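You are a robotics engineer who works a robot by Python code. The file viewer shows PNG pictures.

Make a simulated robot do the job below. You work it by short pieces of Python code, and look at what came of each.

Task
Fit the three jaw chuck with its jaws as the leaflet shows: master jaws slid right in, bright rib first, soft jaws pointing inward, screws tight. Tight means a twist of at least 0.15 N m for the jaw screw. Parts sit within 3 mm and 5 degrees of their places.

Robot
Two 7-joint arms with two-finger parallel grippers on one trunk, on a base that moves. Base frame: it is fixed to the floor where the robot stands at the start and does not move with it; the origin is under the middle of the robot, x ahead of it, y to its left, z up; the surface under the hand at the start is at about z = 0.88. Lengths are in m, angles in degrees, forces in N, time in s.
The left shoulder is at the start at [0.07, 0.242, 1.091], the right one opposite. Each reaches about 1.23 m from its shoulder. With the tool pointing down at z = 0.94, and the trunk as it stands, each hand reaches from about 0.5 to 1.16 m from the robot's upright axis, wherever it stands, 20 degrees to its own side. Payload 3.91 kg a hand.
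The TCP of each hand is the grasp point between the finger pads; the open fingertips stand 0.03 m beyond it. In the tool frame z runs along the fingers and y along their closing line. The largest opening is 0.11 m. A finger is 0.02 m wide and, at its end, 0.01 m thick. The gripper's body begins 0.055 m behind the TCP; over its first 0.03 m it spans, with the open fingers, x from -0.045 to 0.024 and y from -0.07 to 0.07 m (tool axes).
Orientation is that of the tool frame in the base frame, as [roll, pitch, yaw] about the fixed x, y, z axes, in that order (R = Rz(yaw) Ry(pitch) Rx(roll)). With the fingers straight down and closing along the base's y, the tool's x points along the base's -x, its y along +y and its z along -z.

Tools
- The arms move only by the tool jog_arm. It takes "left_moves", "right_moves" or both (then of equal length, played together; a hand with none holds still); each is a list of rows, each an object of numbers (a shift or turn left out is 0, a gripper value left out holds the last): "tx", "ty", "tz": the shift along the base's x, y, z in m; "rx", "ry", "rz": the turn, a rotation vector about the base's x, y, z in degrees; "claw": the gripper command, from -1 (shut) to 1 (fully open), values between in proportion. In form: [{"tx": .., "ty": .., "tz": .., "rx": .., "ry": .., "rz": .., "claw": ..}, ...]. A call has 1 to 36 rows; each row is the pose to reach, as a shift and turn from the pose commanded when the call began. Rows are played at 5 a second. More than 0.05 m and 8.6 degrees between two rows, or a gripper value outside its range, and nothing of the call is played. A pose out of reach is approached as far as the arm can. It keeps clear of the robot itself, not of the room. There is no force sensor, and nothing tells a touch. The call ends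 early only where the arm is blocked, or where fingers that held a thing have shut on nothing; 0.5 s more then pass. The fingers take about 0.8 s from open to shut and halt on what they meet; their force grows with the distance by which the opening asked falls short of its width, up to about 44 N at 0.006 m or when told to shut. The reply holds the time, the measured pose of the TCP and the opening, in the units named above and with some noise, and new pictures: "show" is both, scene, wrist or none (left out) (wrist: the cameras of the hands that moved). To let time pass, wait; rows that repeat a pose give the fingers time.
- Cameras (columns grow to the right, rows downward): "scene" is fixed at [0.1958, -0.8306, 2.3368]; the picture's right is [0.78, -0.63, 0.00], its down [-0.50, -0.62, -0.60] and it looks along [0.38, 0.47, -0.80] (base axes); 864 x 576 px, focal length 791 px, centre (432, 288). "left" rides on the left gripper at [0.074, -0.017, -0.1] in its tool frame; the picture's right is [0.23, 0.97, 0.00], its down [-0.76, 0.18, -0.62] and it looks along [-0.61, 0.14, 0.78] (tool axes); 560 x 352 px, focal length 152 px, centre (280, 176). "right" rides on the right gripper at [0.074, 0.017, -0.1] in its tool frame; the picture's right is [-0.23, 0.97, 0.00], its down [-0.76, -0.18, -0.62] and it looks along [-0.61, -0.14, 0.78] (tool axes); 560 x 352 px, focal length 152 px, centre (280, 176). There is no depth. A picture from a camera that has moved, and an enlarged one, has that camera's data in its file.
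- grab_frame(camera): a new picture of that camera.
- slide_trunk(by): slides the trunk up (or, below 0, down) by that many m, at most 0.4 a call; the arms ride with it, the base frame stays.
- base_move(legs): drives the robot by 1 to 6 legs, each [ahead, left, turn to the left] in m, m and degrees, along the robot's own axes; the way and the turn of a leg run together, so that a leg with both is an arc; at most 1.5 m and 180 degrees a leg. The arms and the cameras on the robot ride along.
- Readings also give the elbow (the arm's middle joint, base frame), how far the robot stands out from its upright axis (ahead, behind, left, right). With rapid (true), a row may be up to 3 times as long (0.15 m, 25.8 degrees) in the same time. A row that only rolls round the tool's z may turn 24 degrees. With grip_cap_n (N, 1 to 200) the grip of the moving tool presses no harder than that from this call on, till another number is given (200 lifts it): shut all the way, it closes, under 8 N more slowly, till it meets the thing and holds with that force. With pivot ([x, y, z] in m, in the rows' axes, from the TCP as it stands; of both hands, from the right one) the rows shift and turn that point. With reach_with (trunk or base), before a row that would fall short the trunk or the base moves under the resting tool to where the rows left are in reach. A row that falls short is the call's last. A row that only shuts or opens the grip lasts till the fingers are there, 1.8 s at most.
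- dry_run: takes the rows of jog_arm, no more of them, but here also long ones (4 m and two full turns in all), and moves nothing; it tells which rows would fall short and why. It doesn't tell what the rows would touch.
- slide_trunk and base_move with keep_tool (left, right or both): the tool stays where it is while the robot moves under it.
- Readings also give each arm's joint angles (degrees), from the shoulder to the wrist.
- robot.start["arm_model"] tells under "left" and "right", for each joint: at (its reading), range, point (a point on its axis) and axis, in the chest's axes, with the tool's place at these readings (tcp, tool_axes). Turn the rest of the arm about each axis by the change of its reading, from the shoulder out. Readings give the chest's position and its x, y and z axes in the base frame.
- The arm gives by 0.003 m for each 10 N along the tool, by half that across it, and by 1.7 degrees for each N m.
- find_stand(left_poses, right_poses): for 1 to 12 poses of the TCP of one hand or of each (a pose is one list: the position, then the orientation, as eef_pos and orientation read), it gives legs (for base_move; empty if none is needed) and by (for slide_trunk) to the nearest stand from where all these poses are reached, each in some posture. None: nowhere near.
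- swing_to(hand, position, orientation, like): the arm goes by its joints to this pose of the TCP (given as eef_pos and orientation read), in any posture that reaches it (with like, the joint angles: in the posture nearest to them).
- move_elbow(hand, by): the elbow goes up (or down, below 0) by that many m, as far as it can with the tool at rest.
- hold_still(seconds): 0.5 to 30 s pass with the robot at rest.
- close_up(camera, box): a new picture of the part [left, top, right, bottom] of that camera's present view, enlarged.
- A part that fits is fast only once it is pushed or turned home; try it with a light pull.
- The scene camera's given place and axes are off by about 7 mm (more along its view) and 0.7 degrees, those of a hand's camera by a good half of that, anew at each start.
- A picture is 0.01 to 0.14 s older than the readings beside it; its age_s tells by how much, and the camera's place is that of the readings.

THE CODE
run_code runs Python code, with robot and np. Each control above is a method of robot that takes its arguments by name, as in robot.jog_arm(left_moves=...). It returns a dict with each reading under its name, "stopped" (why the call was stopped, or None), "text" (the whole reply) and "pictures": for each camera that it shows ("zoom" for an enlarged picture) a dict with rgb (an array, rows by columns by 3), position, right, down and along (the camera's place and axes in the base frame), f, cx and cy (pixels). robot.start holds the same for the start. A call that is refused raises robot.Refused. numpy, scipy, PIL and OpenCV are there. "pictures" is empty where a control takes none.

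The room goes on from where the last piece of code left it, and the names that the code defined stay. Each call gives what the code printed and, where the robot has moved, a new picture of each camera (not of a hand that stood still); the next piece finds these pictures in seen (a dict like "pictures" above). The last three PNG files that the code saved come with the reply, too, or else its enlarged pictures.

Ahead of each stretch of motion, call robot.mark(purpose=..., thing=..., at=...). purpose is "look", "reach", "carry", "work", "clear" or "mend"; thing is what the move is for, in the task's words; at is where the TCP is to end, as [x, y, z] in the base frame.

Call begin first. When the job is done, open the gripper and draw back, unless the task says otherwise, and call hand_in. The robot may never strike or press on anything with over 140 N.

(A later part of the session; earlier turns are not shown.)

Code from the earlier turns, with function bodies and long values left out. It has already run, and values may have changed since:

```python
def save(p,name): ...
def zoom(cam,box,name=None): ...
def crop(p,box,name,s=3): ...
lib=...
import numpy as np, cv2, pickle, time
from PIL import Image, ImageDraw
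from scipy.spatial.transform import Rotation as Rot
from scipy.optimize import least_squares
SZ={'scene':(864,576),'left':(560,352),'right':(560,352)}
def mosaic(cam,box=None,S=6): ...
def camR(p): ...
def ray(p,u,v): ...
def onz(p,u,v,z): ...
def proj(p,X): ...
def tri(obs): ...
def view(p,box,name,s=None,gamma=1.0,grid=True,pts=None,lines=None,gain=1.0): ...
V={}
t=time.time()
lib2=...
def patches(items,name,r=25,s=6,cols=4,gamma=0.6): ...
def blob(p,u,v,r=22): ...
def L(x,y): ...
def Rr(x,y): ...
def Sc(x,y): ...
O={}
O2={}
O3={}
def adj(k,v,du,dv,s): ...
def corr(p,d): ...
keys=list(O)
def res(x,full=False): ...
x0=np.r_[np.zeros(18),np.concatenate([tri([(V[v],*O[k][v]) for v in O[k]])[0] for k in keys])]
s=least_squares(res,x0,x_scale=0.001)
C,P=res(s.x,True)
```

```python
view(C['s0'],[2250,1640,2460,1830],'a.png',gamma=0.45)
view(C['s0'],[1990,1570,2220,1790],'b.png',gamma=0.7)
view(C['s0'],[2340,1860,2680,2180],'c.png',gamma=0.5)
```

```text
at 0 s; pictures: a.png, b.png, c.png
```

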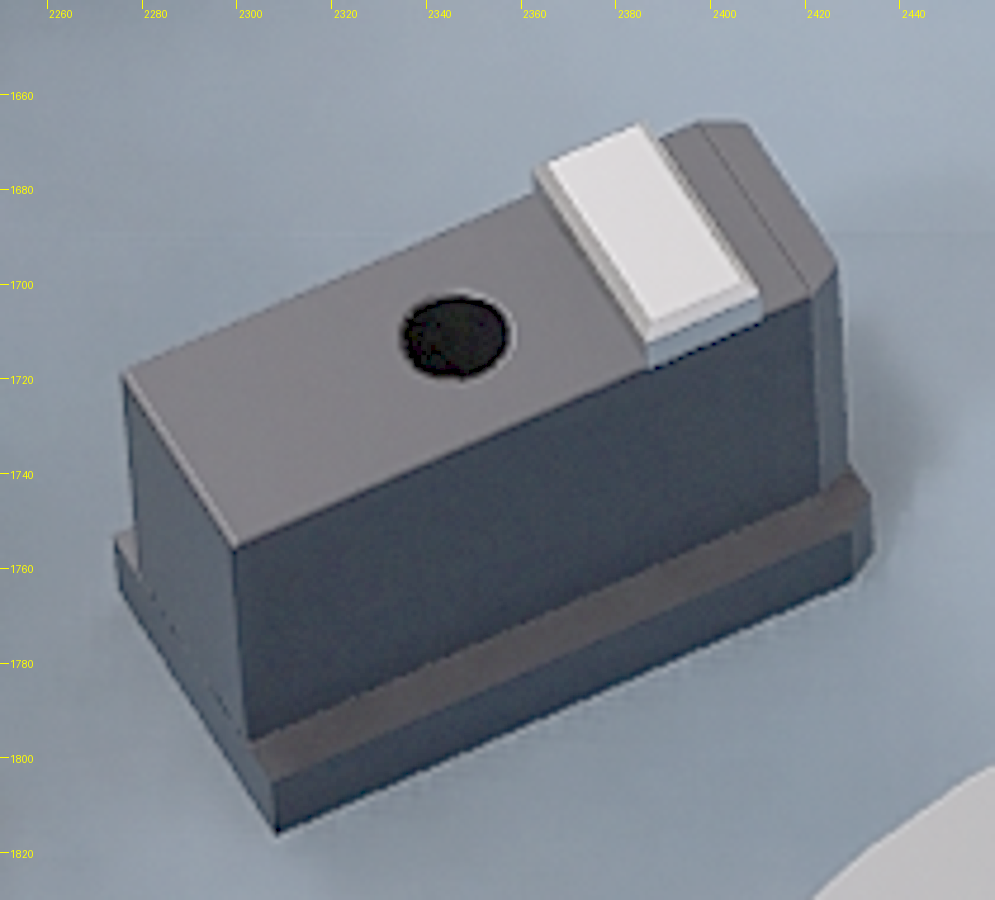

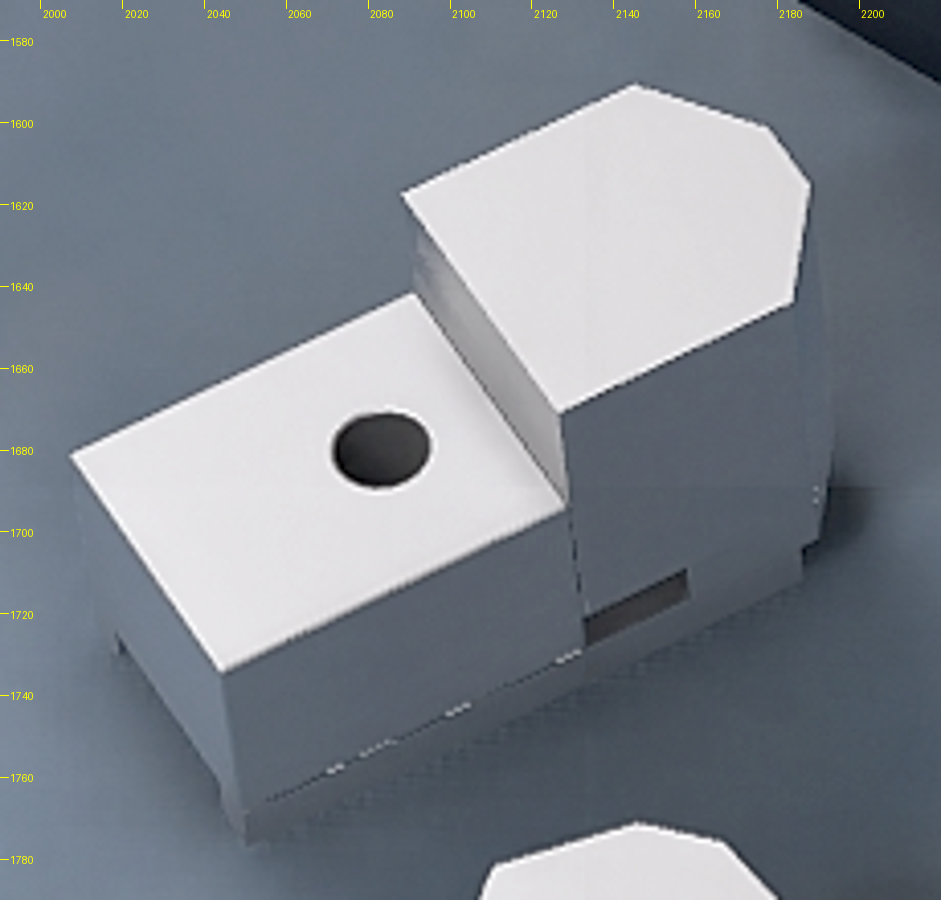

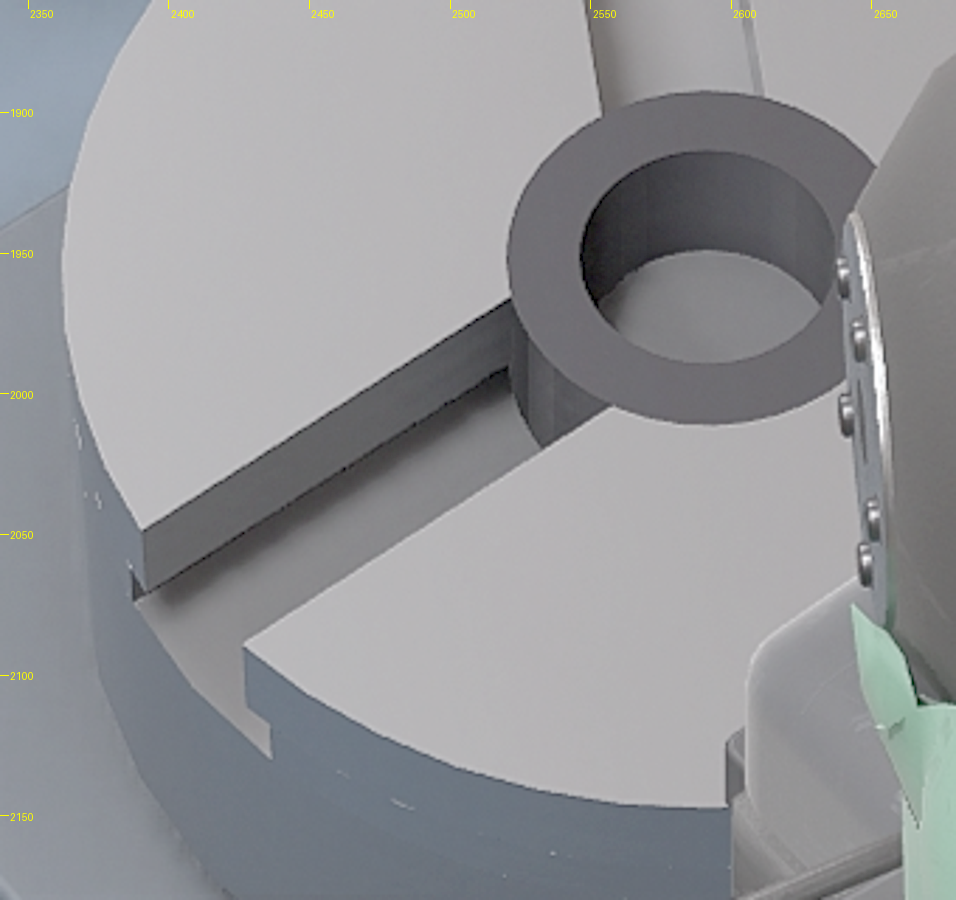

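```python
def mk(box):
    s=min(1200/(box[2]-box[0]),900/(box[3]-box[1]))
    return lambda x,y:(box[0]+x/s,box[1]+y/s)
def onplane(p,u,v,X0,n):
    d=ray(p,u,v); return p['position']+d*((X0-p['position'])@n)/(d@n)
def frame(o,ex):
    ex=ex/np.linalg.norm(ex); ez=np.array([0,0,1.]); return np.stack([ex,np.cross(ez,ex),ez],1)
S=C['s0']
m=mk([2250,1640,2460,1830]); z=0.9122
a=onz(S,*m(236,549),z); b=onz(S,*m(810,297),z); o=P['hM2']; F=frame(o,b-a)
print('M2 yaw',np.degrees(np.arctan2(F[1,0],F[0,0])))
for n,q in dict(rr=(236,549),rl=(122,372),fr=(810,297),fl=(698,121),nl=(748,124),nr=(838,266),hl=(401,337),hr=(514,335)).items(): print(n,(onz(S,*m(*q),z)-o)@F*1000)
for n,q in dict(a=(248,742),b=(820,490),rib1=(648,369),rib2=(762,318),rib3=(646,343),rib4=(760,295)).items(): print(n,(onplane(S,*m(*q),a,F[:,1])-o)@F*1000)
for n,q in dict(a=(273,784),b=(277,836),c=(114,540),d=(118,590)).items(): print(n,(onplane(S,*m(*q),a,F[:,0])-o)@F*1000)
for n,q in dict(a=(548,164),b=(638,124),c=(742,283),d=(651,324)).items(): print(n,(onz(S,*m(*q),z+.004)-o)@F*1000)
m=mk([1990,1570,2220,1790]); z=0.9055
a=onz(S,*m(222,673),z); b=onz(S,*m(568,508),z); o=P['hS1']; F=frame(o,b-a)
print('S1 yaw',np.degrees(np.arctan2(F[1,0],F[0,0])))
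for n,q in dict(rr=(222,673),rl=(69,454),fr=(568,508),fl=(415,292),hl=(332,451),hr=(432,449)).items(): print(n,(onz(S,*m(*q),z)-o)@F*1000)
for n,q in dict(bot=(245,846),lip=(241,812),top=(558,414),topf=(794,302),g1=(584,647),g2=(584,615),g3=(687,566),g4=(690,597),lf=(803,548),lf2=(804,582),nb=(820,540)).items(): print(n,(onplane(S,*m(*q),a,F[:,1])-o)@F*1000)
for n,q in dict(a=(117,630),b=(118,660),c=(220,780),d=(222,808)).items(): print(n,(onplane(S,*m(*q),a,F[:,0])-o)@F*1000)
for n,q in dict(a=(400,193),b=(634,83),c=(769,127),d=(811,184)).items(): print(n,(onz(S,*m(*q),z+.014)-o)@F*1000)
m=mk([2340,1860,2680,2180]); z=0.9625
a=onz(S,*m(142,532),z); b=onz(S,*m(510,298),z); a2=onz(S,*m(243,645),z); b2=onz(S,*m(612,406),z)
o=(onz(S,*m(705,90),z)+onz(S,*m(712,425),z))/2; F=frame(o,b-a+b2-a2)
print('chuck',o,np.degrees(np.arctan2(F[1,0],F[0,0])))
for q in(a,b,a2,b2,onz(S,*m(507,258),z),onz(S,*m(580,258),z),onz(S,*m(63,270),z)): print((q-o)@F*1000,np.linalg.norm(q-o))
for n,q in dict(a=(146,593),b=(510,362)).items(): print(n,(onplane(S,*m(*q),a,F[:,1])-o)@F*1000)
for n,q in dict(a=(146,593),b=(131,568),c=(133,600),d=(246,705),e=(270,724),f=(272,760)).items(): print(n,(onplane(S,*m(*q),a,F[:,0])-o)@F*1000)
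view(C['l0'],[1020,610,1180,800],'a.png',gamma=0.5)
view(C['r0'],[2430,540,2640,780],'b.png',gamma=0.5)
view(C['r0'],[1500,600,1860,890],'c.png',gamma=0.5)
```

```text
M2 yaw -9.399435364982487
rr [-24.6856 -10.0913  -0.023 ]
rl [-24.6367   9.8679  -0.023 ]
fr [ 26.3923 -10.0913  -0.023 ]
fl [26.84    9.8696 -0.023 ]
nl [30.1831  7.6558 -0.023 ]
nr [29.7804 -8.441  -0.023 ]
hl [-3.7646  2.1912 -0.023 ]
hr [ 4.1446 -1.9984 -0.023 ]
a [-25.0662 -10.0913 -25.5288]
b [ 26.4212 -10.0913 -25.6299]
rib1 [ 11.8852 -10.0913  -0.1353]
rib2 [ 22.0884 -10.0913  -0.0136]
rib3 [ 11.8467 -10.0913   3.2988]
rib4 [ 22.0202 -10.0913   3.0425]
a [-24.6856 -13.5199 -27.3494]
b [-24.6856 -13.445  -34.4991]
c [-24.6856  14.5617 -27.7884]
d [-24.6856  14.6899 -34.684 ]
a [13.106   9.0537  3.977 ]
b [21.2132  9.1262  3.977 ]
c [21.0275 -8.9841  3.977 ]
d [12.8488 -9.0815  3.977 ]
S1 yaw -6.698098300986883
rr [-24.6292 -15.0628   0.0355]
rl [-24.7916  14.8999   0.0355]
fr [ 11.4611 -15.0628   0.0355]
fl [11.4406 14.7797  0.0355]
hl [-3.9357  2.3382  0.0355]
hr [ 4.0429 -2.35    0.0355]
bot [-25.0234 -15.0628 -26.4862]
lip [-24.8945 -15.0628 -21.2607]
top [ 11.689  -15.0628  14.11  ]
topf [ 36.4104 -15.0628  14.0939]
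g1 [ 11.2397 -15.0628 -21.1879]
g2 [ 11.6576 -15.0628 -16.5233]
g3 [ 22.5698 -15.0628 -16.5723]
g4 [ 22.4866 -15.0628 -21.3103]
lf [ 34.4759 -15.0628 -22.0725]
lf2 [ 34.179  -15.0628 -27.1439]
nb [ 36.2919 -15.0628 -22.0952]
a [-24.6292  10.2978 -21.9874]
b [-24.6292  11.3249 -27.8165]
c [-24.6292 -10.2592 -21.9701]
d [-24.6292  -9.6364 -27.0612]
a [11.6142 15.5017 14.0355]
b [36.2758 15.5135 14.0355]
c [44.4217  4.2876 14.0355]
d [44.4714 -3.6888 14.0355]
chuck [ 0.7768 -0.0932  0.9625] -0.7590408130655736
[-79.6159  10.2109   0.    ] 0.0802680038977992
[-23.2417  10.086    0.    ] 0.02533585665493977
[-79.6002 -10.4797   0.    ] 0.08028704062030044
[-23.0244 -10.3547   0.    ] 0.025245685491648615
[-19.9168  15.0741   0.    ] 0.02497811312237361
[-12.7673   9.5251   0.    ] 0.01592897302283945
[-64.463   47.3742   0.    ] 0.07999869817353697
a [-79.6096  10.2109 -13.7219]
b [-23.3871  10.2109 -14.225 ]
a [-79.6159  10.2013 -13.704 ]
b [-79.6159  13.1975 -11.7169]
c [-79.6159  13.2251 -18.9991]
d [-79.6159 -10.4442 -13.6062]
e [-79.6159 -15.451  -11.6752]
f [-79.6159 -15.4793 -19.8713]
at 0 s; pictures: a.png, b.png, c.png
```

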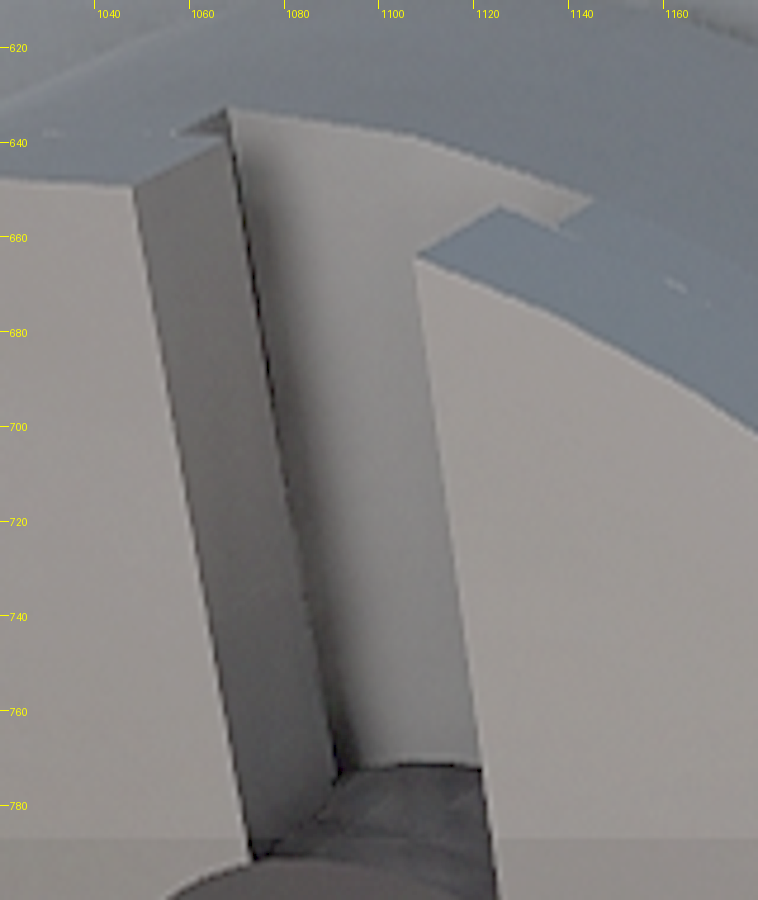

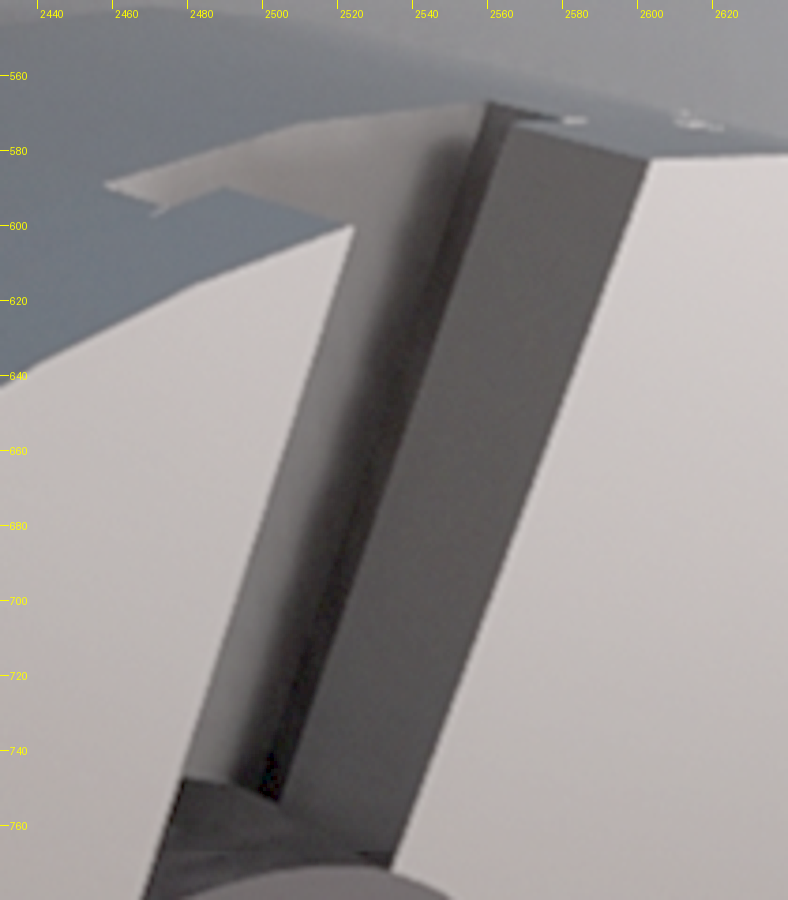

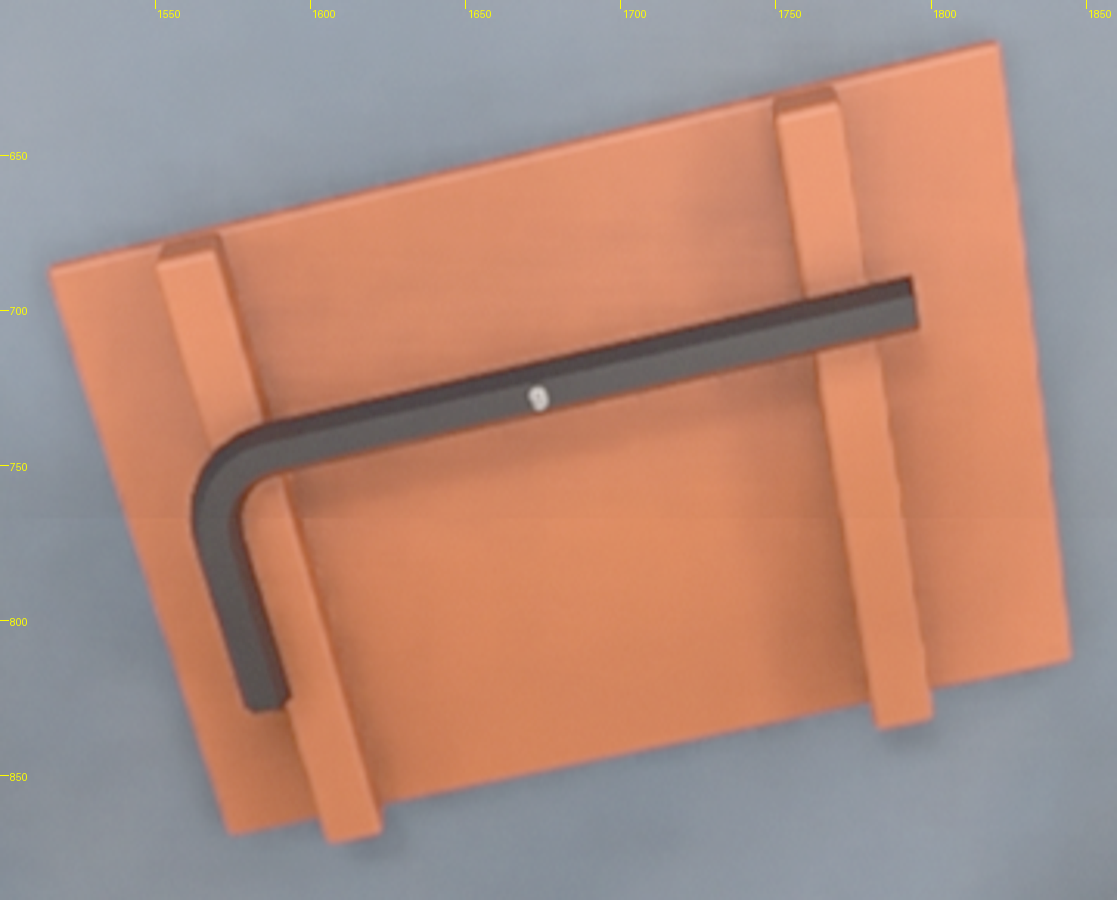

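```python
view(C['s0'],[2165,1460,2290,1610],'a.png',gamma=0.5,gain=2.5)
view(C['r0'],[2980,620,3260,830],'b.png',gamma=0.5,gain=2)
view(C['r0'],[2730,610,2970,820],'c.png',gamma=0.5,gain=2)
```

```text
at 0 s; pictures: a.png, b.png, c.png
```

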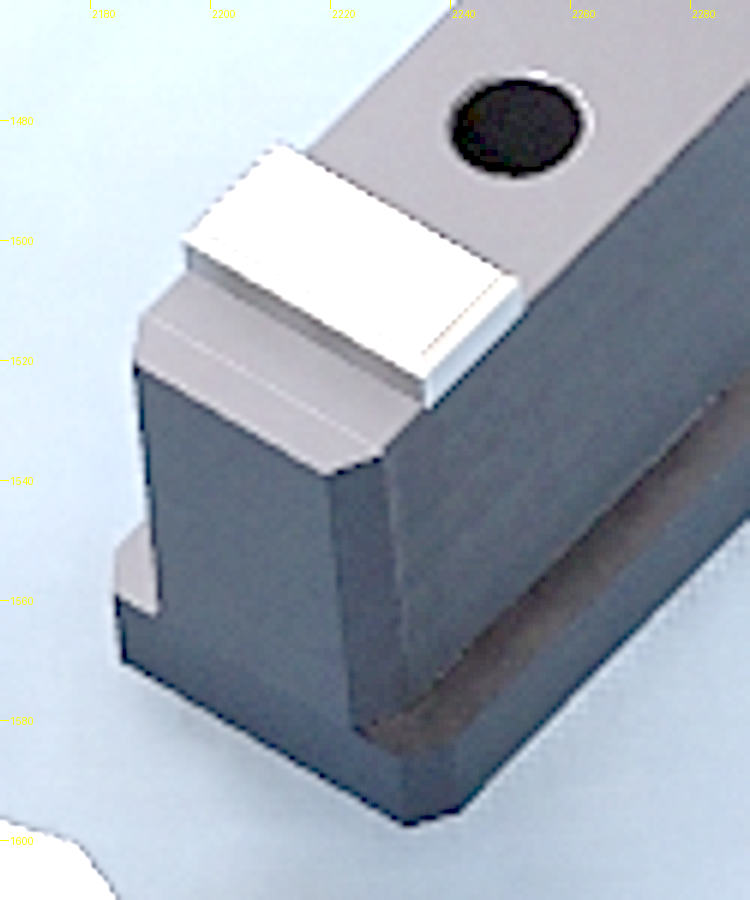

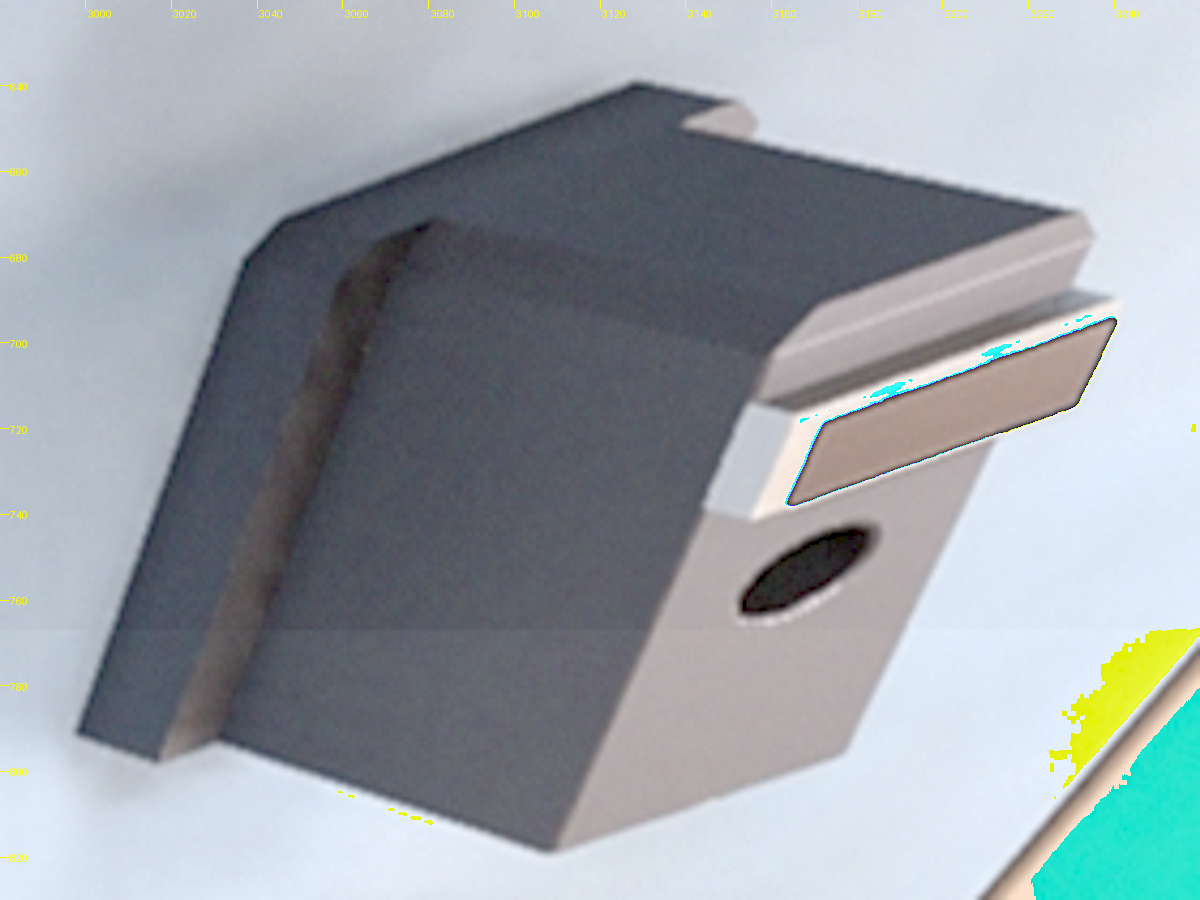

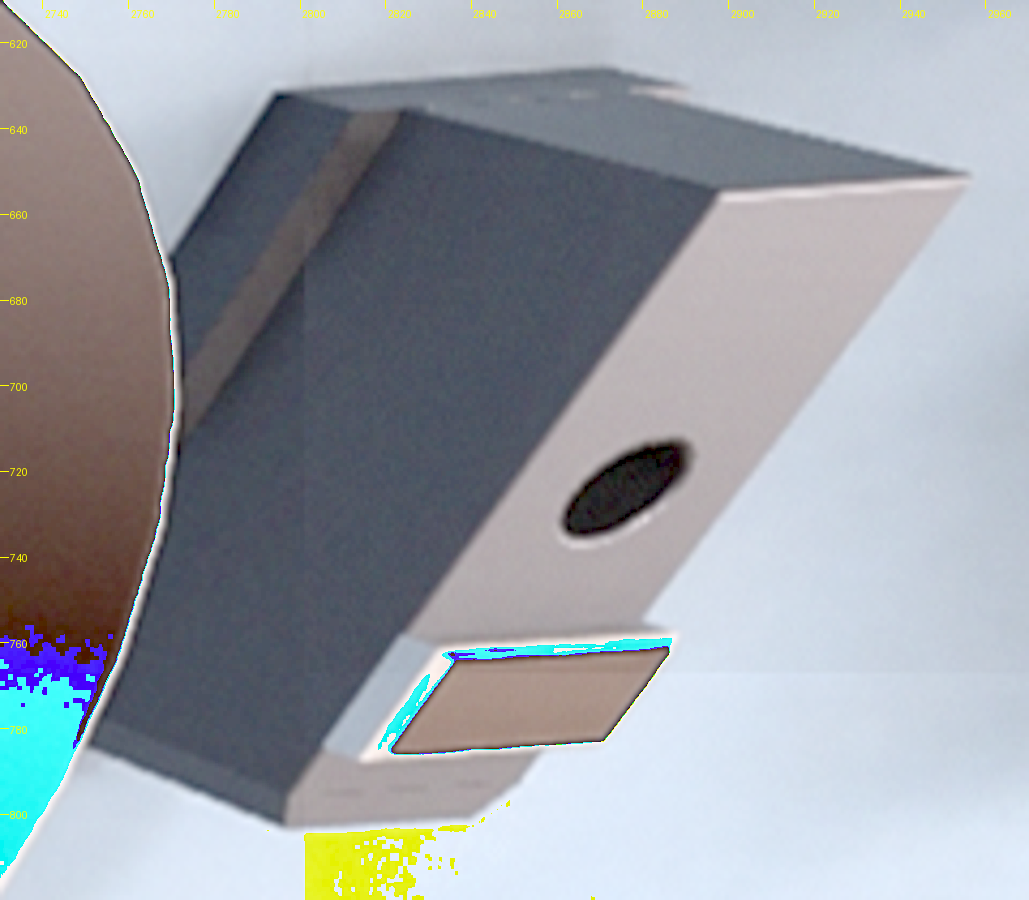

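```python
lib=lib.replace("gain*np.asarray(im)/255.","gain*(np.asarray(im)/255.)"); open('lib.py','w').write(lib); exec(lib)
LOG=[]
for i in range(3):
    r=robot.hold_still(seconds=0.5)
    for h in('left','right'):
        p=robot.grab_frame(camera=h)['pictures'][h]
        print(h,r[h+'_eef_pos'],r[h+'_orientation'],r[h+'_opening'],p['position'],p['right'],p['along'],p['age_s'])
    print(r['time_s'],r['robot x, y, heading'],r['chest position'],r['left_joint angles'],r['trunk travel left (down, up)'])
```

```text
left [0.6297, 0.121, 1.213] [179.9, -0.1, 179.9] 0.11 [0.5553 0.106  1.3136] [-0.2291  0.9734  0.0013] [ 0.6065  0.1438 -0.7819] 0.035
right [0.6528, -0.3405, 1.1518] [179.8, -0.1, 180.0] 0.1102 [ 0.5775 -0.3232  1.2538] [0.2259 0.9742 0.0001] [ 0.6054 -0.1403 -0.7834] 0.029
0.5 [-0.0024, -0.0004, -0.0] [0.0097, -0.0027, 1.0908] [100.1, 38.9, -65.0, 112.0, -69.7, 115.2, -100.6] [-0.536, 0.404]
left [0.6297, 0.1211, 1.213] [179.9, -0.1, 179.9] 0.11 [0.5552 0.106  1.3136] [-0.229   0.9734  0.0014] [ 0.6066  0.1438 -0.7819] 0.045
right [0.6528, -0.3405, 1.1518] [179.8, -0.1, 180.0] 0.1102 [ 0.5775 -0.3232  1.2538] [0.226  0.9742 0.0001] [ 0.6054 -0.1403 -0.7834] 0.038
1.0 [-0.0024, -0.0004, -0.0] [0.0097, -0.0027, 1.0908] [100.1, 38.9, -65.0, 112.0, -69.7, 115.2, -100.6] [-0.536, 0.404]
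left [0.6297, 0.1211, 1.213] [179.9, -0.1, 179.9] 0.11 [0.5552 0.106  1.3136] [-0.2291  0.9734  0.0013] [ 0.6066  0.1438 -0.7819] 0.054
right [0.6527, -0.3406, 1.1518] [179.8, -0.1, 180.0] 0.1102 [ 0.5775 -0.3232  1.2538] [0.226  0.9742 0.0001] [ 0.6054 -0.1404 -0.7834] 0.048
1.5 [-0.0024, -0.0004, -0.0] [0.0097, -0.0027, 1.0908] [100.1, 38.9, -65.0, 112.0, -69.7, 115.2, -100.6] [-0.536, 0.404]
at 2 s; pictures: scene
```

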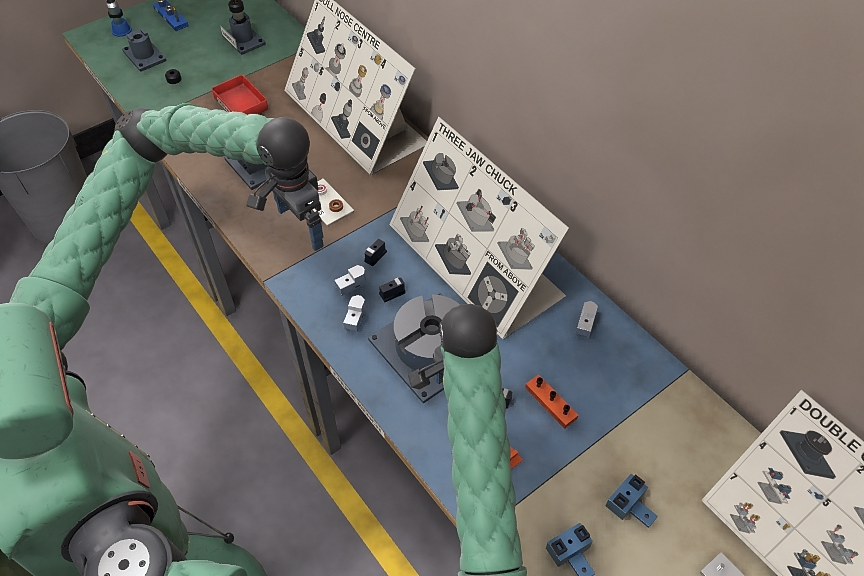

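```python
LAST=r
def snap(h,name,box=None):
    q=mosaic(h,box)
    if h!='scene':
        q['tcp']=np.array(LAST[h+'_eef_pos']); q['rpy']=np.array(LAST[h+'_orientation']); q['open']=LAST[h+'_opening']; q['joints']=LAST[h+'_joint angles']
    q['t']=LAST['time_s']; q['state']={k:v for k,v in LAST.items() if k not in('pictures','text')}
    V[name]=q; return q
snap('left','l1',[20,30,460,280]); snap('right','r1',[130,20,560,260])
view(V['l1'],[700,700,2600,1600],'a.png',gamma=0.6)
view(V['r1'],[800,700,2800,1500],'b.png',gamma=0.6)
p=zoom('scene',[215,110,400,260],'c.png')
# leaflet, S3, key
zt=0.878
print('leaflet base',onz(S,389*6,226*6,zt),onz(S,503*6,339*6,zt),onz(S,566*6,296*6,zt))
a=onz(S,503*6,339*6,zt); print('top',onplane(S,568*6,228*6,a,np.array([0.013,1,0])))
print('S3',onz(S,*Sc(939.5,333),0.9055),onz(S,*Sc(959,266),0.9195))
print('bench',onz(S,265*6,279*6,zt),onz(S,689*6,369*6,zt),onz(S,455*6,524*6,zt))
m=mk([1500,600,1860,890])
print('key dot',tri([(C['r0'],*m(539,398)),(C['l0'],*L(157,121))]))
for q in((915,303),(265,708),(217,520),(300,443)): print(onz(C['r0'],*m(*q),0.893))
```

```text
leaflet base [0.9128 0.2466 0.878 ] [ 0.9114 -0.1739  0.878 ] [ 1.1016 -0.1758  0.878 ]
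top [ 1.0578 -0.1758  1.1436]
S3 [ 1.0724 -0.2638  0.9055] [ 1.1102 -0.2405  0.9195]
bench [0.5902 0.2949 0.878 ] [ 1.1709 -0.4785  0.878 ] [ 0.5652 -0.4282  0.878 ]
key dot (array([ 0.6968, -0.3545,  0.8966]), [array([-0. , -0.2]), array([0.1, 0.2])])
[ 0.6976 -0.3074  0.893 ]
[ 0.7294 -0.4     0.893 ]
[ 0.7035 -0.3984  0.893 ]
[ 0.6965 -0.3853  0.893 ]
at 2 s; pictures: a.png, b.png, c.png
```

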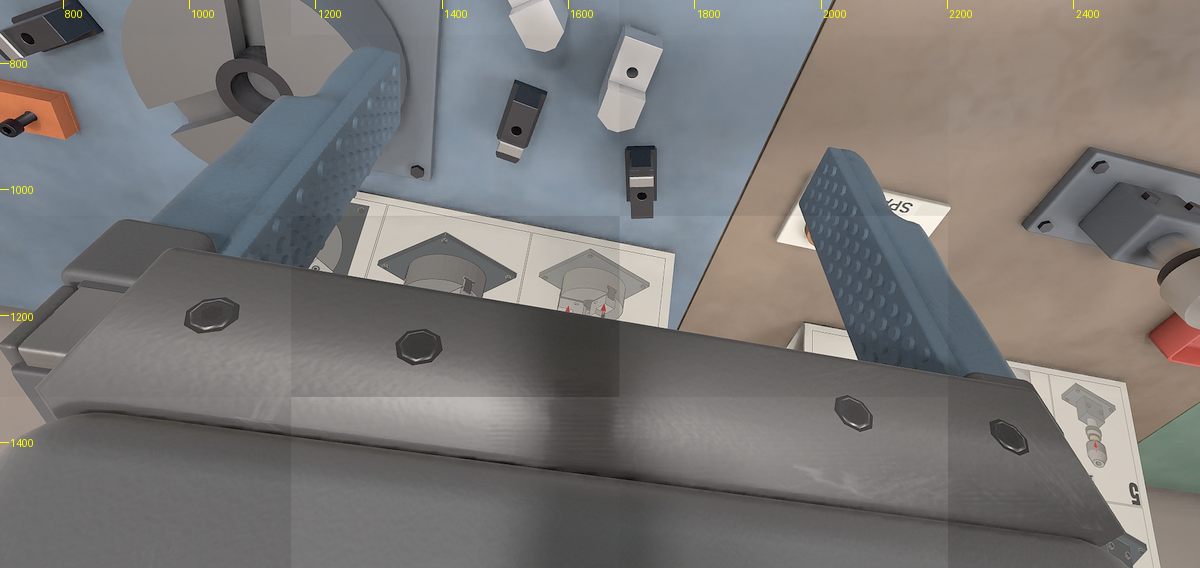

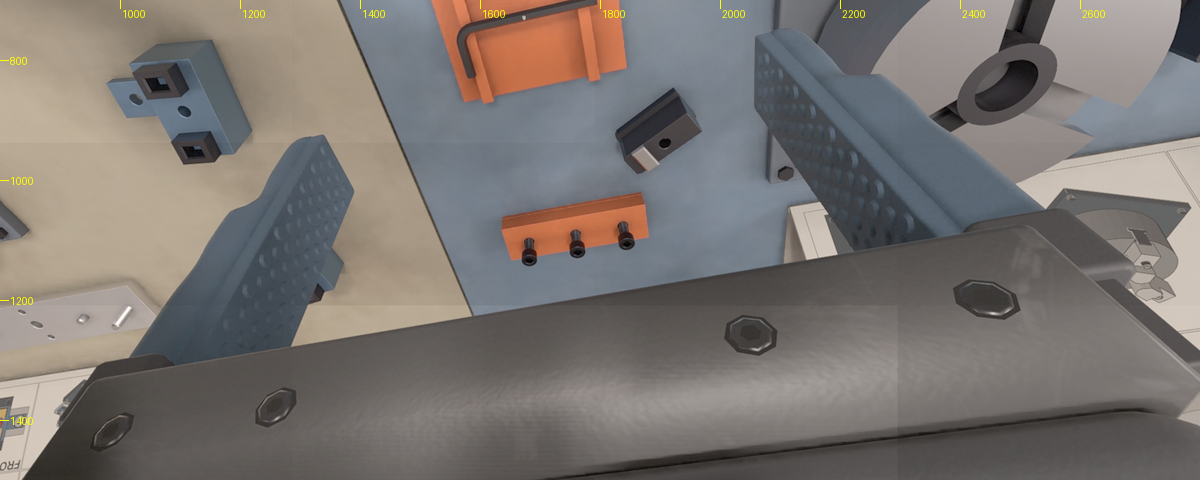

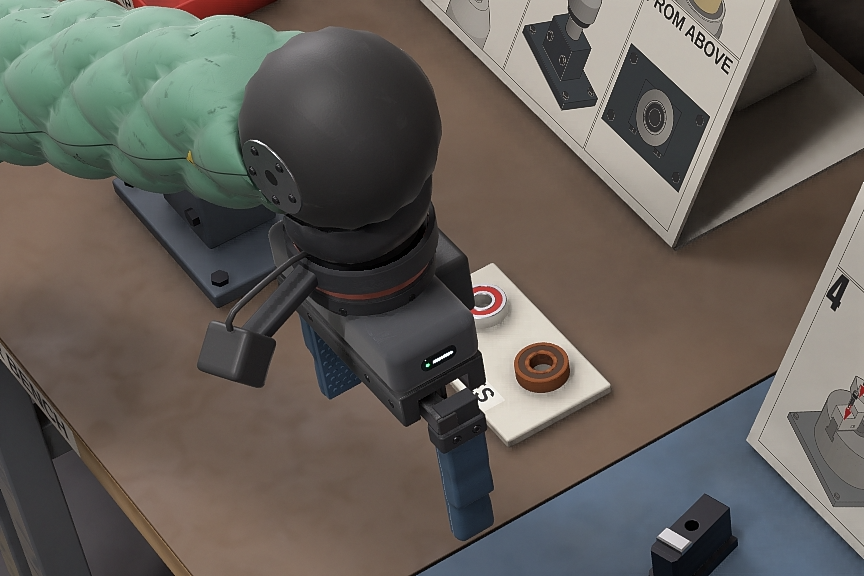

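```python
lib3=r'''
from scipy.ndimage import map_coordinates
from scipy.spatial import ConvexHull, cKDTree
def T_(p,R=None):
    T=np.eye(4); T[:3,3]=p
    if R is not None: T[:3,:3]=R
    return T
def Rv(v): return Rot.from_rotvec(np.radians(v)).as_matrix()
def Rz(a): return Rv([0,0,a])
def rv(R): return np.degrees(Rot.from_matrix(R).as_rotvec())
def ap(T,X): return np.asarray(X)@T[:3,:3].T+T[:3,3]
inv=np.linalg.inv
RD=np.diag([-1.,1,-1])
def loop(P,z,closed=True):
    P=[(a,b,z) for a,b in P]; n=len(P)
    return [(P[i],P[(i+1)%n]) for i in range(n if closed else n-1)]
def vert(P,z0,z1): return [((a,b,z0),(a,b,z1)) for a,b in P]
def circ(r,n=24,c=(0,0),a0=0): return [(c[0]+r*np.cos(a),c[1]+r*np.sin(a)) for a in np.radians(a0)+np.arange(n)*2*np.pi/n]
def prism(P,z0,z1): return np.array([(a,b,z) for a,b in P for z in(z0,z1)])
def rect(x0,x1,y0,y1): return [(x0,y0),(x1,y0),(x1,y1),(x0,y1)]
# models in mm, origin on hole axis
def m_master(g):
    H,fh,w,fw=g('shM')   # origin: top face
    B=[(-25,-w),(27,-w),(30,-w+2),(30,w-2),(27,w),(-25,w)]; Fo=[(-25,-fw),(27,-fw),(30,-fw+2),(30,fw-2),(27,fw),(-25,fw)]
    E=loop(B[5:]+B[:1],0,False)+loop(B[1:5],0,False)
    for s in(1,-1):
        E+=[((-25,s*w,0),(12,s*w,0)),((12,s*w,0),(22,s*w,0)),((22,s*w,0),(27,s*w,0)),((-25,s*w,fh-H),(27,s*w,fh-H)),((-25,s*fw,fh-H),(27,s*fw,fh-H)),((-25,s*fw,fh-H),(-25,s*w,fh-H)),((30,s*(fw-2),fh-H),(30,s*(w-2),fh-H)),((30,s*(fw-2),fh-H),(27,s*fw,fh-H))]
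    E+=vert(B,fh-H,0)+vert(Fo,-H,fh-H)+loop(Fo,-H)+[((12,-w,0),(12,w,0)),((22,-w,0),(22,w,0))]+loop(rect(13,21,-9,9),4)+loop(rect(12,22,-10,10),3)
    return E,[prism(B,-H,0),prism(Fo,-H,fh-H),np.r_[prism(rect(12,22,-10,10),0,3),prism(rect(13,21,-9,9),0,4)]]
def m_soft(g):
    h,lip,up,sx,cx,nx,nw=g('shS'); w=15  # origin: lower step
    A=rect(-25,sx,-w,w); U=[(sx,-w),(cx,-w),(nx,-nw),(nx,nw),(cx,w),(sx,w)]
    E=loop(A,0)+loop(U,up)+vert(U[1:5],-h,up)+vert([U[0],U[5]],0,up)+vert([A[0],A[3]],-h-lip,0)+loop(U[1:5],-h,False)+[((-25,-10,-h),(-25,10,-h))]+loop(circ(g('shH')[0],12),0)
    for s in(1,-1): E+=[((-25,s*w,-h-lip),(34,s*w,-h-lip))]
    return E,[prism(A,-h,0),prism(U,-h,up),prism(rect(-25,34,10.3,15),-h-lip,-h),prism(rect(-25,34,-15,-10.3),-h-lip,-h)]
def m_chuck(g):
    w,lip,dep,fw,rh,rb,bo,br,bz,hz=g('shC'); E=[];Oc=[]  # origin: centre of top face; slot A along -x
    for k in range(3):
        R=Rz(120*k); e=[]
        for s in(1,-1):
            e+=[((-79,s*w,0),(-24,s*w,0)),((-79,s*w,-lip),(-24,s*w,-lip))]
        E+=list(np.array(e)@R.T)
        a=np.radians(np.linspace(180-7.4,60+7.4,13)); P=[(80*np.cos(t),80*np.sin(t)) for t in a]+[(-w/np.tan(np.pi/3),w)]
        Oc.append(prism(P,-lip,0)@R.T)
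        a=np.radians(np.linspace(180-10.3,60+10.3,13)); P=[(80*np.cos(t),80*np.sin(t)) for t in a]+[(-fw/np.tan(np.pi/3),fw)]
        Oc.append(prism(P,-dep,0)@R.T)
    E+=loop(circ(rh,32),hz)+loop(circ(rb,24),hz)+loop(circ(rb,24),-dep)
    for sx in(1,-1):
        for sy in(1,-1): E+=loop(circ(br,6,(sx*bo,sy*bo),BOLT_A),bz)
    Oc+=[prism(circ(80,48),-75,-dep)]
    ci,co=circ(rb+.1,16),circ(rh,16)
    for i in range(16): Oc.append(prism([ci[i],co[i],co[i-1],ci[i-1]],-dep,0))
    return E,Oc
BOLT_A=0
MOD={'master':(m_master,['shM']),'soft':(m_soft,['shS','shH']),'chuck':(m_chuck,['shC'])}
def setp(k,v,sig,prior=None):
    PV[k]=np.array(v,float); PS[k]=np.broadcast_to(np.array(sig,float),PV[k].shape).copy(); P0[k]=np.array(v if prior is None else prior,float)*np.ones_like(PV[k])
def d6(d): return T_(d[:3]/1000,Rv(d[3:]))
def Tnom(v): return T_(v['position'],camR(v))
def Tread(st,h): return T_(st[h+'_eef_pos'],Rot.from_euler('xyz',st[h+'_orientation'],degrees=True).as_matrix())
def Ttool0(vn):
    v=V[vn]; return Tnom(v)@inv(MNT[v['cam']])
def Ttool(vn):
    T=Ttool0(vn).copy(); d=PV['v_'+vn]; T[:3,3]+=d[:3]/1000; T[:3,:3]=Rv(d[3:])@T[:3,:3]; return T
def Tcam(vn):
    v=V[vn]
    if v['cam']=='scene': return Tnom(v)@d6(PV['c_scene'])
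    return Ttool(vn)@MNT[v['cam']]@d6(PV['c_'+v['cam']])
def cv(vn):
    q=dict(V[vn]); T=Tcam(vn); q['position']=T[:3,3]; q['right'],q['down'],q['along']=T[:3,:3].T; return q
def Tobj(o,vn=None):
    m,kind=OB[o][:2]; x=PV[o]
    if kind=='table':
        z=PV['zt'][0]+{'master':lambda:PV['shM'][0],'soft':lambda:PV['shS'][0]+PV['shS'][1]}[m]()
        return T_(np.r_[x[:2],z]/1000,Rz(x[2]))
    if kind=='flat': return T_(x[:3]/1000,Rz(x[3]))
    T=T_(x[:3]/1000,Rz(x[5])@Rv([x[3],x[4],0]))
    if len(OB[o])>2: T=T@OB[o][2]
    if kind=='free': return T
    if kind=='hand': return Ttool(vn)@T_([0,0,0],RD)@T   # hand frame: x ahead, y left, z up
def deps(vn,o):
    c=V[vn]['cam']; d=['c_'+c,o]+MOD[OB[o][0]][1]
    if c!='scene': d.append('v_'+vn)
    if OB[o][1]=='table': d.append('zt')
    return d
_mc={}
def model(m):
    key=(m,MOD[m][0])+tuple(PV[k].tobytes() for k in MOD[m][1])
    if key not in _mc:
        if len(_mc)>500: _mc.clear()
        E,Oc=MOD[m][0](lambda k:PV[k]); _mc[key]=(np.array(E,float)/1000,[a/1000 for a in Oc])
    return _mc[key]
def grip_occ(op,own=True):
    h=op*500; o=[prism(rect(-47,26,-75,75),-85,-54)]
    for s in(1,-1):
        o+=[prism(rect(-11.5,11.5,s*(h-.5),s*(h+12)),-60,31.5),prism(rect(-12.5,12.5,s*(h-.5),s*(h+19)),-60,8)]
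    if not own: o+=[prism(rect(-55,35,-75,75),-130,-54),prism(circ(52,12),-245,-100),prism(rect(50,105,-42,42),-135,-85)]
    return [a/1000 for a in o]
def hidden(c,X,occ,eps=0.00025):
    hid=np.zeros(len(X),bool); D=c-X; Ln=np.linalg.norm(D,axis=1); D=D/Ln[:,None]
    for eq in occ:
        a=D@eq[:,:3].T; b=X@eq[:,:3].T+eq[:,3]+eps
        with np.errstate(all='ignore'): t=-b/a
        t0=np.where(a<0,t,-1e9).max(1); t1=np.where(a>0,t,1e9).min(1)
        hid|=(np.maximum(t0,0)<np.minimum(t1,Ln))
    return hid
def occs(vn):
    v=V[vn]; Oc=[]
    for o in v['objs']+v.get('occ',[]):
        T=Tobj(o,vn); Oc+=[ap(T,a) for a in model(OB[o][0])[1]]
    if v['cam']!='scene': Oc+=[ap(Ttool(vn),a) for a in grip_occ(v['open'])]
    for h in('left','right'):
        if h!=v['cam'] and 'state' in v:
            st=v['state']; T=Tread(st,h); Oc+=[ap(T,a) for a in grip_occ(st[h+'_opening'],False)]
            sp=np.array([[np.cos(a)*np.cos(b),np.sin(a)*np.cos(b),np.sin(b)] for a in np.arange(8)*np.pi/4 for b in(-1.2,-.6,0,.6,1.2)])*0.055
            Oc.append(np.r_[sp+ap(T,[0,0,-.19]),sp+st[h+'_elbow']])
    return [ConvexHull(a).equations for a in Oc]
def pj(v,Tco,X):
    c=ap(Tco,X); return np.stack([v['cx']+v['f']*c[...,0]/c[...,2],v['cy']+v['f']*c[...,1]/c[...,2]],-1)
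def samples(vn,o,occ,step=5):
    v=V[vn]; E=model(OB[o][0])[0]; Tc=Tcam(vn); To=Tobj(o,vn); Tco=inv(Tc)@To
    U=pj(v,Tco,E); Ln=np.linalg.norm(U[:,1]-U[:,0],axis=1); I=[];t=[]; zc=ap(Tco,E)[...,2].min(1)
    for i,l in enumerate(Ln):
        if l<3 or zc[i]<0.02: continue
        n=int(np.clip((l-5)//step,1,400 if step<3 else 25)); mg=min(.5,2.5/l) if step>=3 else 0
        I+=[i]*n; t+=list(mg+(1-2*mg)*(np.arange(n)+.5)/n)
    if not I: return None
    I=np.array(I);t=np.array(t); X=E[I,0]+(E[I,1]-E[I,0])*t[:,None]; u=pj(v,Tco,X)
    H,W=v['rgb'].shape[:2]
    ok=~hidden(Tc[:3,3],ap(To,X),occ)&(u[:,0]>12)&(u[:,0]<W-12)&(u[:,1]>12)&(u[:,1]<H-12)
    d=(U[I,1]-U[I,0])/Ln[I,None]
    return I[ok],t[ok],u[ok],d[ok]
def measure(vn,rng=4,objs=None):
    v=V[vn]; occ=occs(vn); out=v.setdefault('meas',{})
    for o in (objs or v['objs']):
        if o not in v['objs']: continue
        out.pop(o,None); s=samples(vn,o,occ)
        if s is None or len(s[0])<3: continue
        I,t,u,d=s; n=np.stack([-d[:,1],d[:,0]],1)
        sd=samples(vn,o,occ,1); tr=cKDTree(sd[2]); amb=np.zeros(len(I),bool)
        for j,nb in enumerate(tr.query_ball_point(u,3.5)):
            nb=[k for k in nb if sd[0][k]!=I[j]]
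            if nb: amb[j]=(np.abs((sd[2][nb]-u[j])@d[j])<1.2).any()
        ss=np.arange(-rng-2,rng+2.01,.5); G=u[:,None,None]+ss[None,:,None,None]*n[:,None,None]+np.array([-2,-1,0,1,2])[None,None,:,None]*d[:,None,None]-.5
        G=G.reshape(len(u),-1,2).astype(np.float32)
        pr=cv2.remap(v['rgb'],G[...,0],G[...,1],cv2.INTER_CUBIC).astype(float).reshape(len(u),len(ss),5,3)
        blank=(pr.sum(3)==0).mean((1,2))>0.6
        pr=pr.mean(2); gr=np.linalg.norm(pr[:,3:]-pr[:,:-3],axis=2); sm=(ss[3:]+ss[:-3])/2
        pk=(gr[:,1:-1]>=gr[:,2:])&(gr[:,1:-1]>gr[:,:-2])
        sc=gr[:,1:-1]*pk*np.exp(-.5*(sm[1:-1]/(rng*.8))**2); k=sc.argmax(1)+1; j=np.arange(len(u))
        a,b,c=gr[j,k-1],gr[j,k],gr[j,k+1]; off=sm[k]+.5*.5*(a-c)/np.minimum(a-2*b+c,-1e-6)
        ok=(b>5)&(sc.max(1)>0)&~amb&~blank
        if ok.sum()>=3: out[o]=(I[ok],t[ok],(u+off[:,None]*n)[ok],n[ok],np.clip(b[ok]/20,.3,1))
def blk(vn,o):
    I,t,m,n,w=V[vn]['meas'][o]; E=model(OB[o][0])[0]; X=E[I,0]+(E[I,1]-E[I,0])*t[:,None]
    return ((pj(V[vn],inv(Tcam(vn))@Tobj(o,vn),X)-m)*n).sum(1)
def solve(vns,free,it=3,c=0.7,objs=None):
    idx={};N=0
    for k in free: idx[k]=np.arange(N,N+len(PV[k])); N+=len(PV[k])
    for _ in range(it):
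        A=np.zeros((N,N));b=np.zeros(N)
        for k in free: A[idx[k],idx[k]]+=1/PS[k]**2; b[idx[k]]+=(PV[k]-P0[k])/PS[k]**2
        for vn in vns:
            for o in V[vn]['meas']:
                if o not in V[vn]['objs'] or (objs and o not in objs): continue
                ks=[k for k in deps(vn,o) if k in idx]
                if not ks: continue
                r=blk(vn,o); J=[]
                for k in ks:
                    for i in range(len(PV[k])):
                        s=PV[k][i]; PV[k][i]=s+1e-3; J.append((blk(vn,o)-r)*1e3); PV[k][i]=s
                J=np.array(J).T; w=V[vn]['meas'][o][4]**2/(1+(r/c)**2); ii=np.concatenate([idx[k] for k in ks])
                A[np.ix_(ii,ii)]+=J.T@(J*w[:,None]); b[ii]+=J.T@(w*r)
        dx=np.linalg.solve(A,b)
        for k in free: PV[k]=PV[k]-dx[idx[k]]
    sd=np.sqrt(np.diag(inv(A)))
    for k in free: SD[k]=sd[idx[k]]
def fit(vns,free,rngs=(8,4,2.5),objs=None,show=True,also=()):
    for rg in rngs:
        for vn in vns: measure(vn,rg,objs)
        solve(list(vns)+list(also),free,c=max(.6,rg/4),objs=objs)
    if show: rep(vns,free)
def rep(vns,free):
    for k in free: print(k,np.round(PV[k],2),'+-',np.round(SD[k],2))
    for vn in vns: print(vn,{o:(len(V[vn]['meas'][o][0]),round(float(np.median(np.abs(blk(vn,o)))),2)) for o in V[vn]['meas'] if o in V[vn]['objs']})
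def over(vn,objs,name,box=None,gamma=0.55,mg=30,gain=1.0):
    occ=occs(vn); U=[samples(vn,o,occ,2.9) for o in objs]; U=np.concatenate([u[2] for u in U if u is not None])
    if box is None: box=np.r_[U.min(0)-mg,U.max(0)+mg]
    box=[int(round(b)) for b in box]
    im=view(V[vn],box,None,gamma=gamma,gain=gain); s=im.width/(box[2]-box[0]); d=ImageDraw.Draw(im)
    for x,y in (U-box[:2])*s: d.rectangle([x-.5,y-.5,x+(.5 if s>2.5 else -.5),y+(.5 if s>2.5 else -.5)],fill=(0,255,0))
    if name: im.save(name)
    return im
def reg(vn,objs,sig=(.3,.3,.3,.05,.05,.05)):
    V[vn]['objs']=list(objs); V[vn]['meas']={}
    if V[vn]['cam']!='scene': setp('v_'+vn,np.zeros(6),sig)
'''
open('lib3.py','w').write(lib3); exec(lib3)
PV={};PS={};P0={};SD={};OB={};MNT={}
st0={k:v for k,v in robot.start.items() if k not in('pictures','text')}
for k in('s0','l0','r0'): V[k]['state']=st0
for h,ks in(('left',['l0','l1']),('right',['r0','r1'])):
    Ts=[inv(Tread(V[k]['state'],h))@Tnom(V[k]) for k in ks]
    MNT[h]=T_(np.mean([T[:3,3] for T in Ts],0),Rot.from_matrix([T[:3,:3] for T in Ts]).mean().as_matrix()); print(MNT[h])
xx=s.x[:18].reshape(3,6)*np.r_[1000,1000,1000,57.296,57.296,57.296]
setp('c_scene',xx[0],[5,5,10,.5,.5,.5],0);setp('c_left',xx[1],[3,3,5,.3,.3,.3],0);setp('c_right',xx[2],[3,3,5,.3,.3,.3],0)
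setp('shM',[34,7,10,14],[.5,.5,.1,.1]);setp('shS',[22,5,14,11.6,36,44.5,4],.5);setp('shH',[4.6],.5)
setp('shC',[10.3,13.7,21.5,14.3,25,16,89,6.5,-68,0],[.2,.5,.5,.01,.3,.3,.5,.5,1,.3]);setp('zt',[878],10)
def newobj(o,m,kind,x,sig=50,pre=None):
    OB[o]=(m,kind) if pre is None else (m,kind,pre); setp(o,x,sig)
def yawof(a,b): return np.degrees(np.arctan2(b[1]-a[1],b[0]-a[0]))
newobj('CH','chuck','flat',[776.8,-93.2,962.5,-.76])
newobj('M1','master','table',[832,189.5,yawof(P['hM1'],onz(S,*Sc(188,89),.9162))])
newobj('M2','master','table',[793.7,76.2,-9.4])
newobj('M3','master','table',[801.6,-276.6,yawof(P['hM3'],onz(C['r0'],*Rr(272,477),.9162))])
newobj('S1','soft','table',[727.4,154.6,-6.7])
newobj('S2','soft','table',[682.8,66,yawof(P['hS2'],onz(S,*Sc(149,246),.9195))])
newobj('S3','soft','table',[1072.4,-263.8,31.6])
for k in('l0','l1','r0','r1'): reg(k,['CH','M1','M2','M3','S1','S2'])
reg('s0',['CH','M1','M2','S1','S2','S3'])
objs=['CH','M1','M2','M3','S1','S2','S3']; vs=['s0','l0','l1','r0','r1']
fit(vs,objs,rngs=(6,4,3),show=False)
fit(vs,objs+['c_scene','c_left','c_right','zt','shM','shS','shH','shC']+['v_'+k for k in vs[1:]],rngs=(3,2.5))
over('s0',['CH','M1','M2','S1','S2'],'a.png');over('l1',['CH','M1','M2','M3','S1','S2'],'b.png');over('r1',['CH','M1','M2','M3','S1','S2'],'c.png')
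```

```text
[[ 0.2308 -0.7602 -0.6074  0.0746]
 [ 0.973   0.1805  0.1438 -0.0151]
 [ 0.0004 -0.6242  0.7813 -0.1005]
 [ 0.      0.      0.      1.    ]]
[[-0.226  -0.7617 -0.6072  0.0755]
 [ 0.9741 -0.1752 -0.1428  0.0177]
 [ 0.0024 -0.6237  0.7816 -0.1018]
 [ 0.      0.      0.      1.    ]]
CH [777.84 -93.58 962.12  -0.81] +- [2.48 2.13 2.72 0.17]
M1 [ 833.17  189.71 -164.39] +- [2.77 2.21 0.19]
M2 [794.97  76.32  -9.66] +- [2.63 2.16 0.2 ]
M3 [ 803.08 -277.33  -60.77] +- [2.44 2.16 0.21]
S1 [728.72 154.78  -6.66] +- [2.72 2.09 0.19]
S2 [683.95  66.04  36.28] +- [2.61 2.05 0.18]
S3 [1074.84 -264.28   32.27] +- [2.48 2.59 0.28]
c_scene [-2.1  -1.81  5.62  0.03 -0.44 -0.54] +- [2.99 2.17 3.02 0.03 0.11 0.14]
c_left [ 2.11 -0.97 -4.78 -0.2  -0.52 -0.47] +- [2.03 2.08 3.16 0.06 0.11 0.14]
c_right [-2.15  1.8   6.42  0.16 -0.05  0.44] +- [2.06 1.97 3.03 0.04 0.11 0.14]
zt [877.56] +- [2.73]
shM [33.97  7.38  9.89 13.99] +- [0.05 0.07 0.02 0.04]
shS [21.73  5.13 14.42 11.42 36.19 44.12  4.11] +- [0.08 0.08 0.04 0.04 0.08 0.07 0.14]
shH [4.59] +- [0.04]
shC [ 10.34  14.12  21.88  14.3   25.16  16.04  89.23   6.32 -68.41   0.16] +- [0.02 0.06 0.13 0.01 0.04 0.05 0.07 0.04 0.1  0.06]
v_l0 [-0.    0.02 -0.03 -0.01 -0.   -0.  ] +- [0.24 0.22 0.23 0.04 0.04 0.04]
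v_l1 [-0.02 -0.    0.03 -0.01 -0.01  0.  ] +- [0.24 0.22 0.23 0.04 0.04 0.04]
v_r0 [ 0.01  0.01  0.    0.   -0.   -0.01] +- [0.22 0.22 0.22 0.04 0.04 0.04]
v_r1 [ 0.01 -0.03 -0.01  0.01  0.01 -0.  ] +- [0.22 0.22 0.22 0.04 0.04 0.04]
s0 {'CH': (177, 0.09), 'M1': (174, 0.16), 'M2': (176, 0.21), 'S1': (163, 0.26), 'S2': (175, 0.17), 'S3': (106, 0.14)}
l0 {'CH': (179, 0.11), 'M1': (55, 0.19), 'M2': (59, 0.13), 'M3': (97, 0.15), 'S1': (131, 0.18), 'S2': (153, 0.24)}
l1 {'CH': (181, 0.12), 'M1': (55, 0.18), 'M2': (59, 0.13), 'M3': (99, 0.16), 'S1': (130, 0.18), 'S2': (153, 0.22)}
r0 {'CH': (245, 0.14), 'M1': (217, 0.27), 'M2': (185, 0.14), 'M3': (136, 0.25), 'S1': (264, 0.24), 'S2': (294, 0.17)}
r1 {'CH': (241, 0.14), 'M1': (217, 0.29), 'M2': (186, 0.15), 'M3': (135, 0.25), 'S1': (270, 0.22), 'S2': (291, 0.17)}
at 2 s; pictures: a.png, b.png, c.png
```

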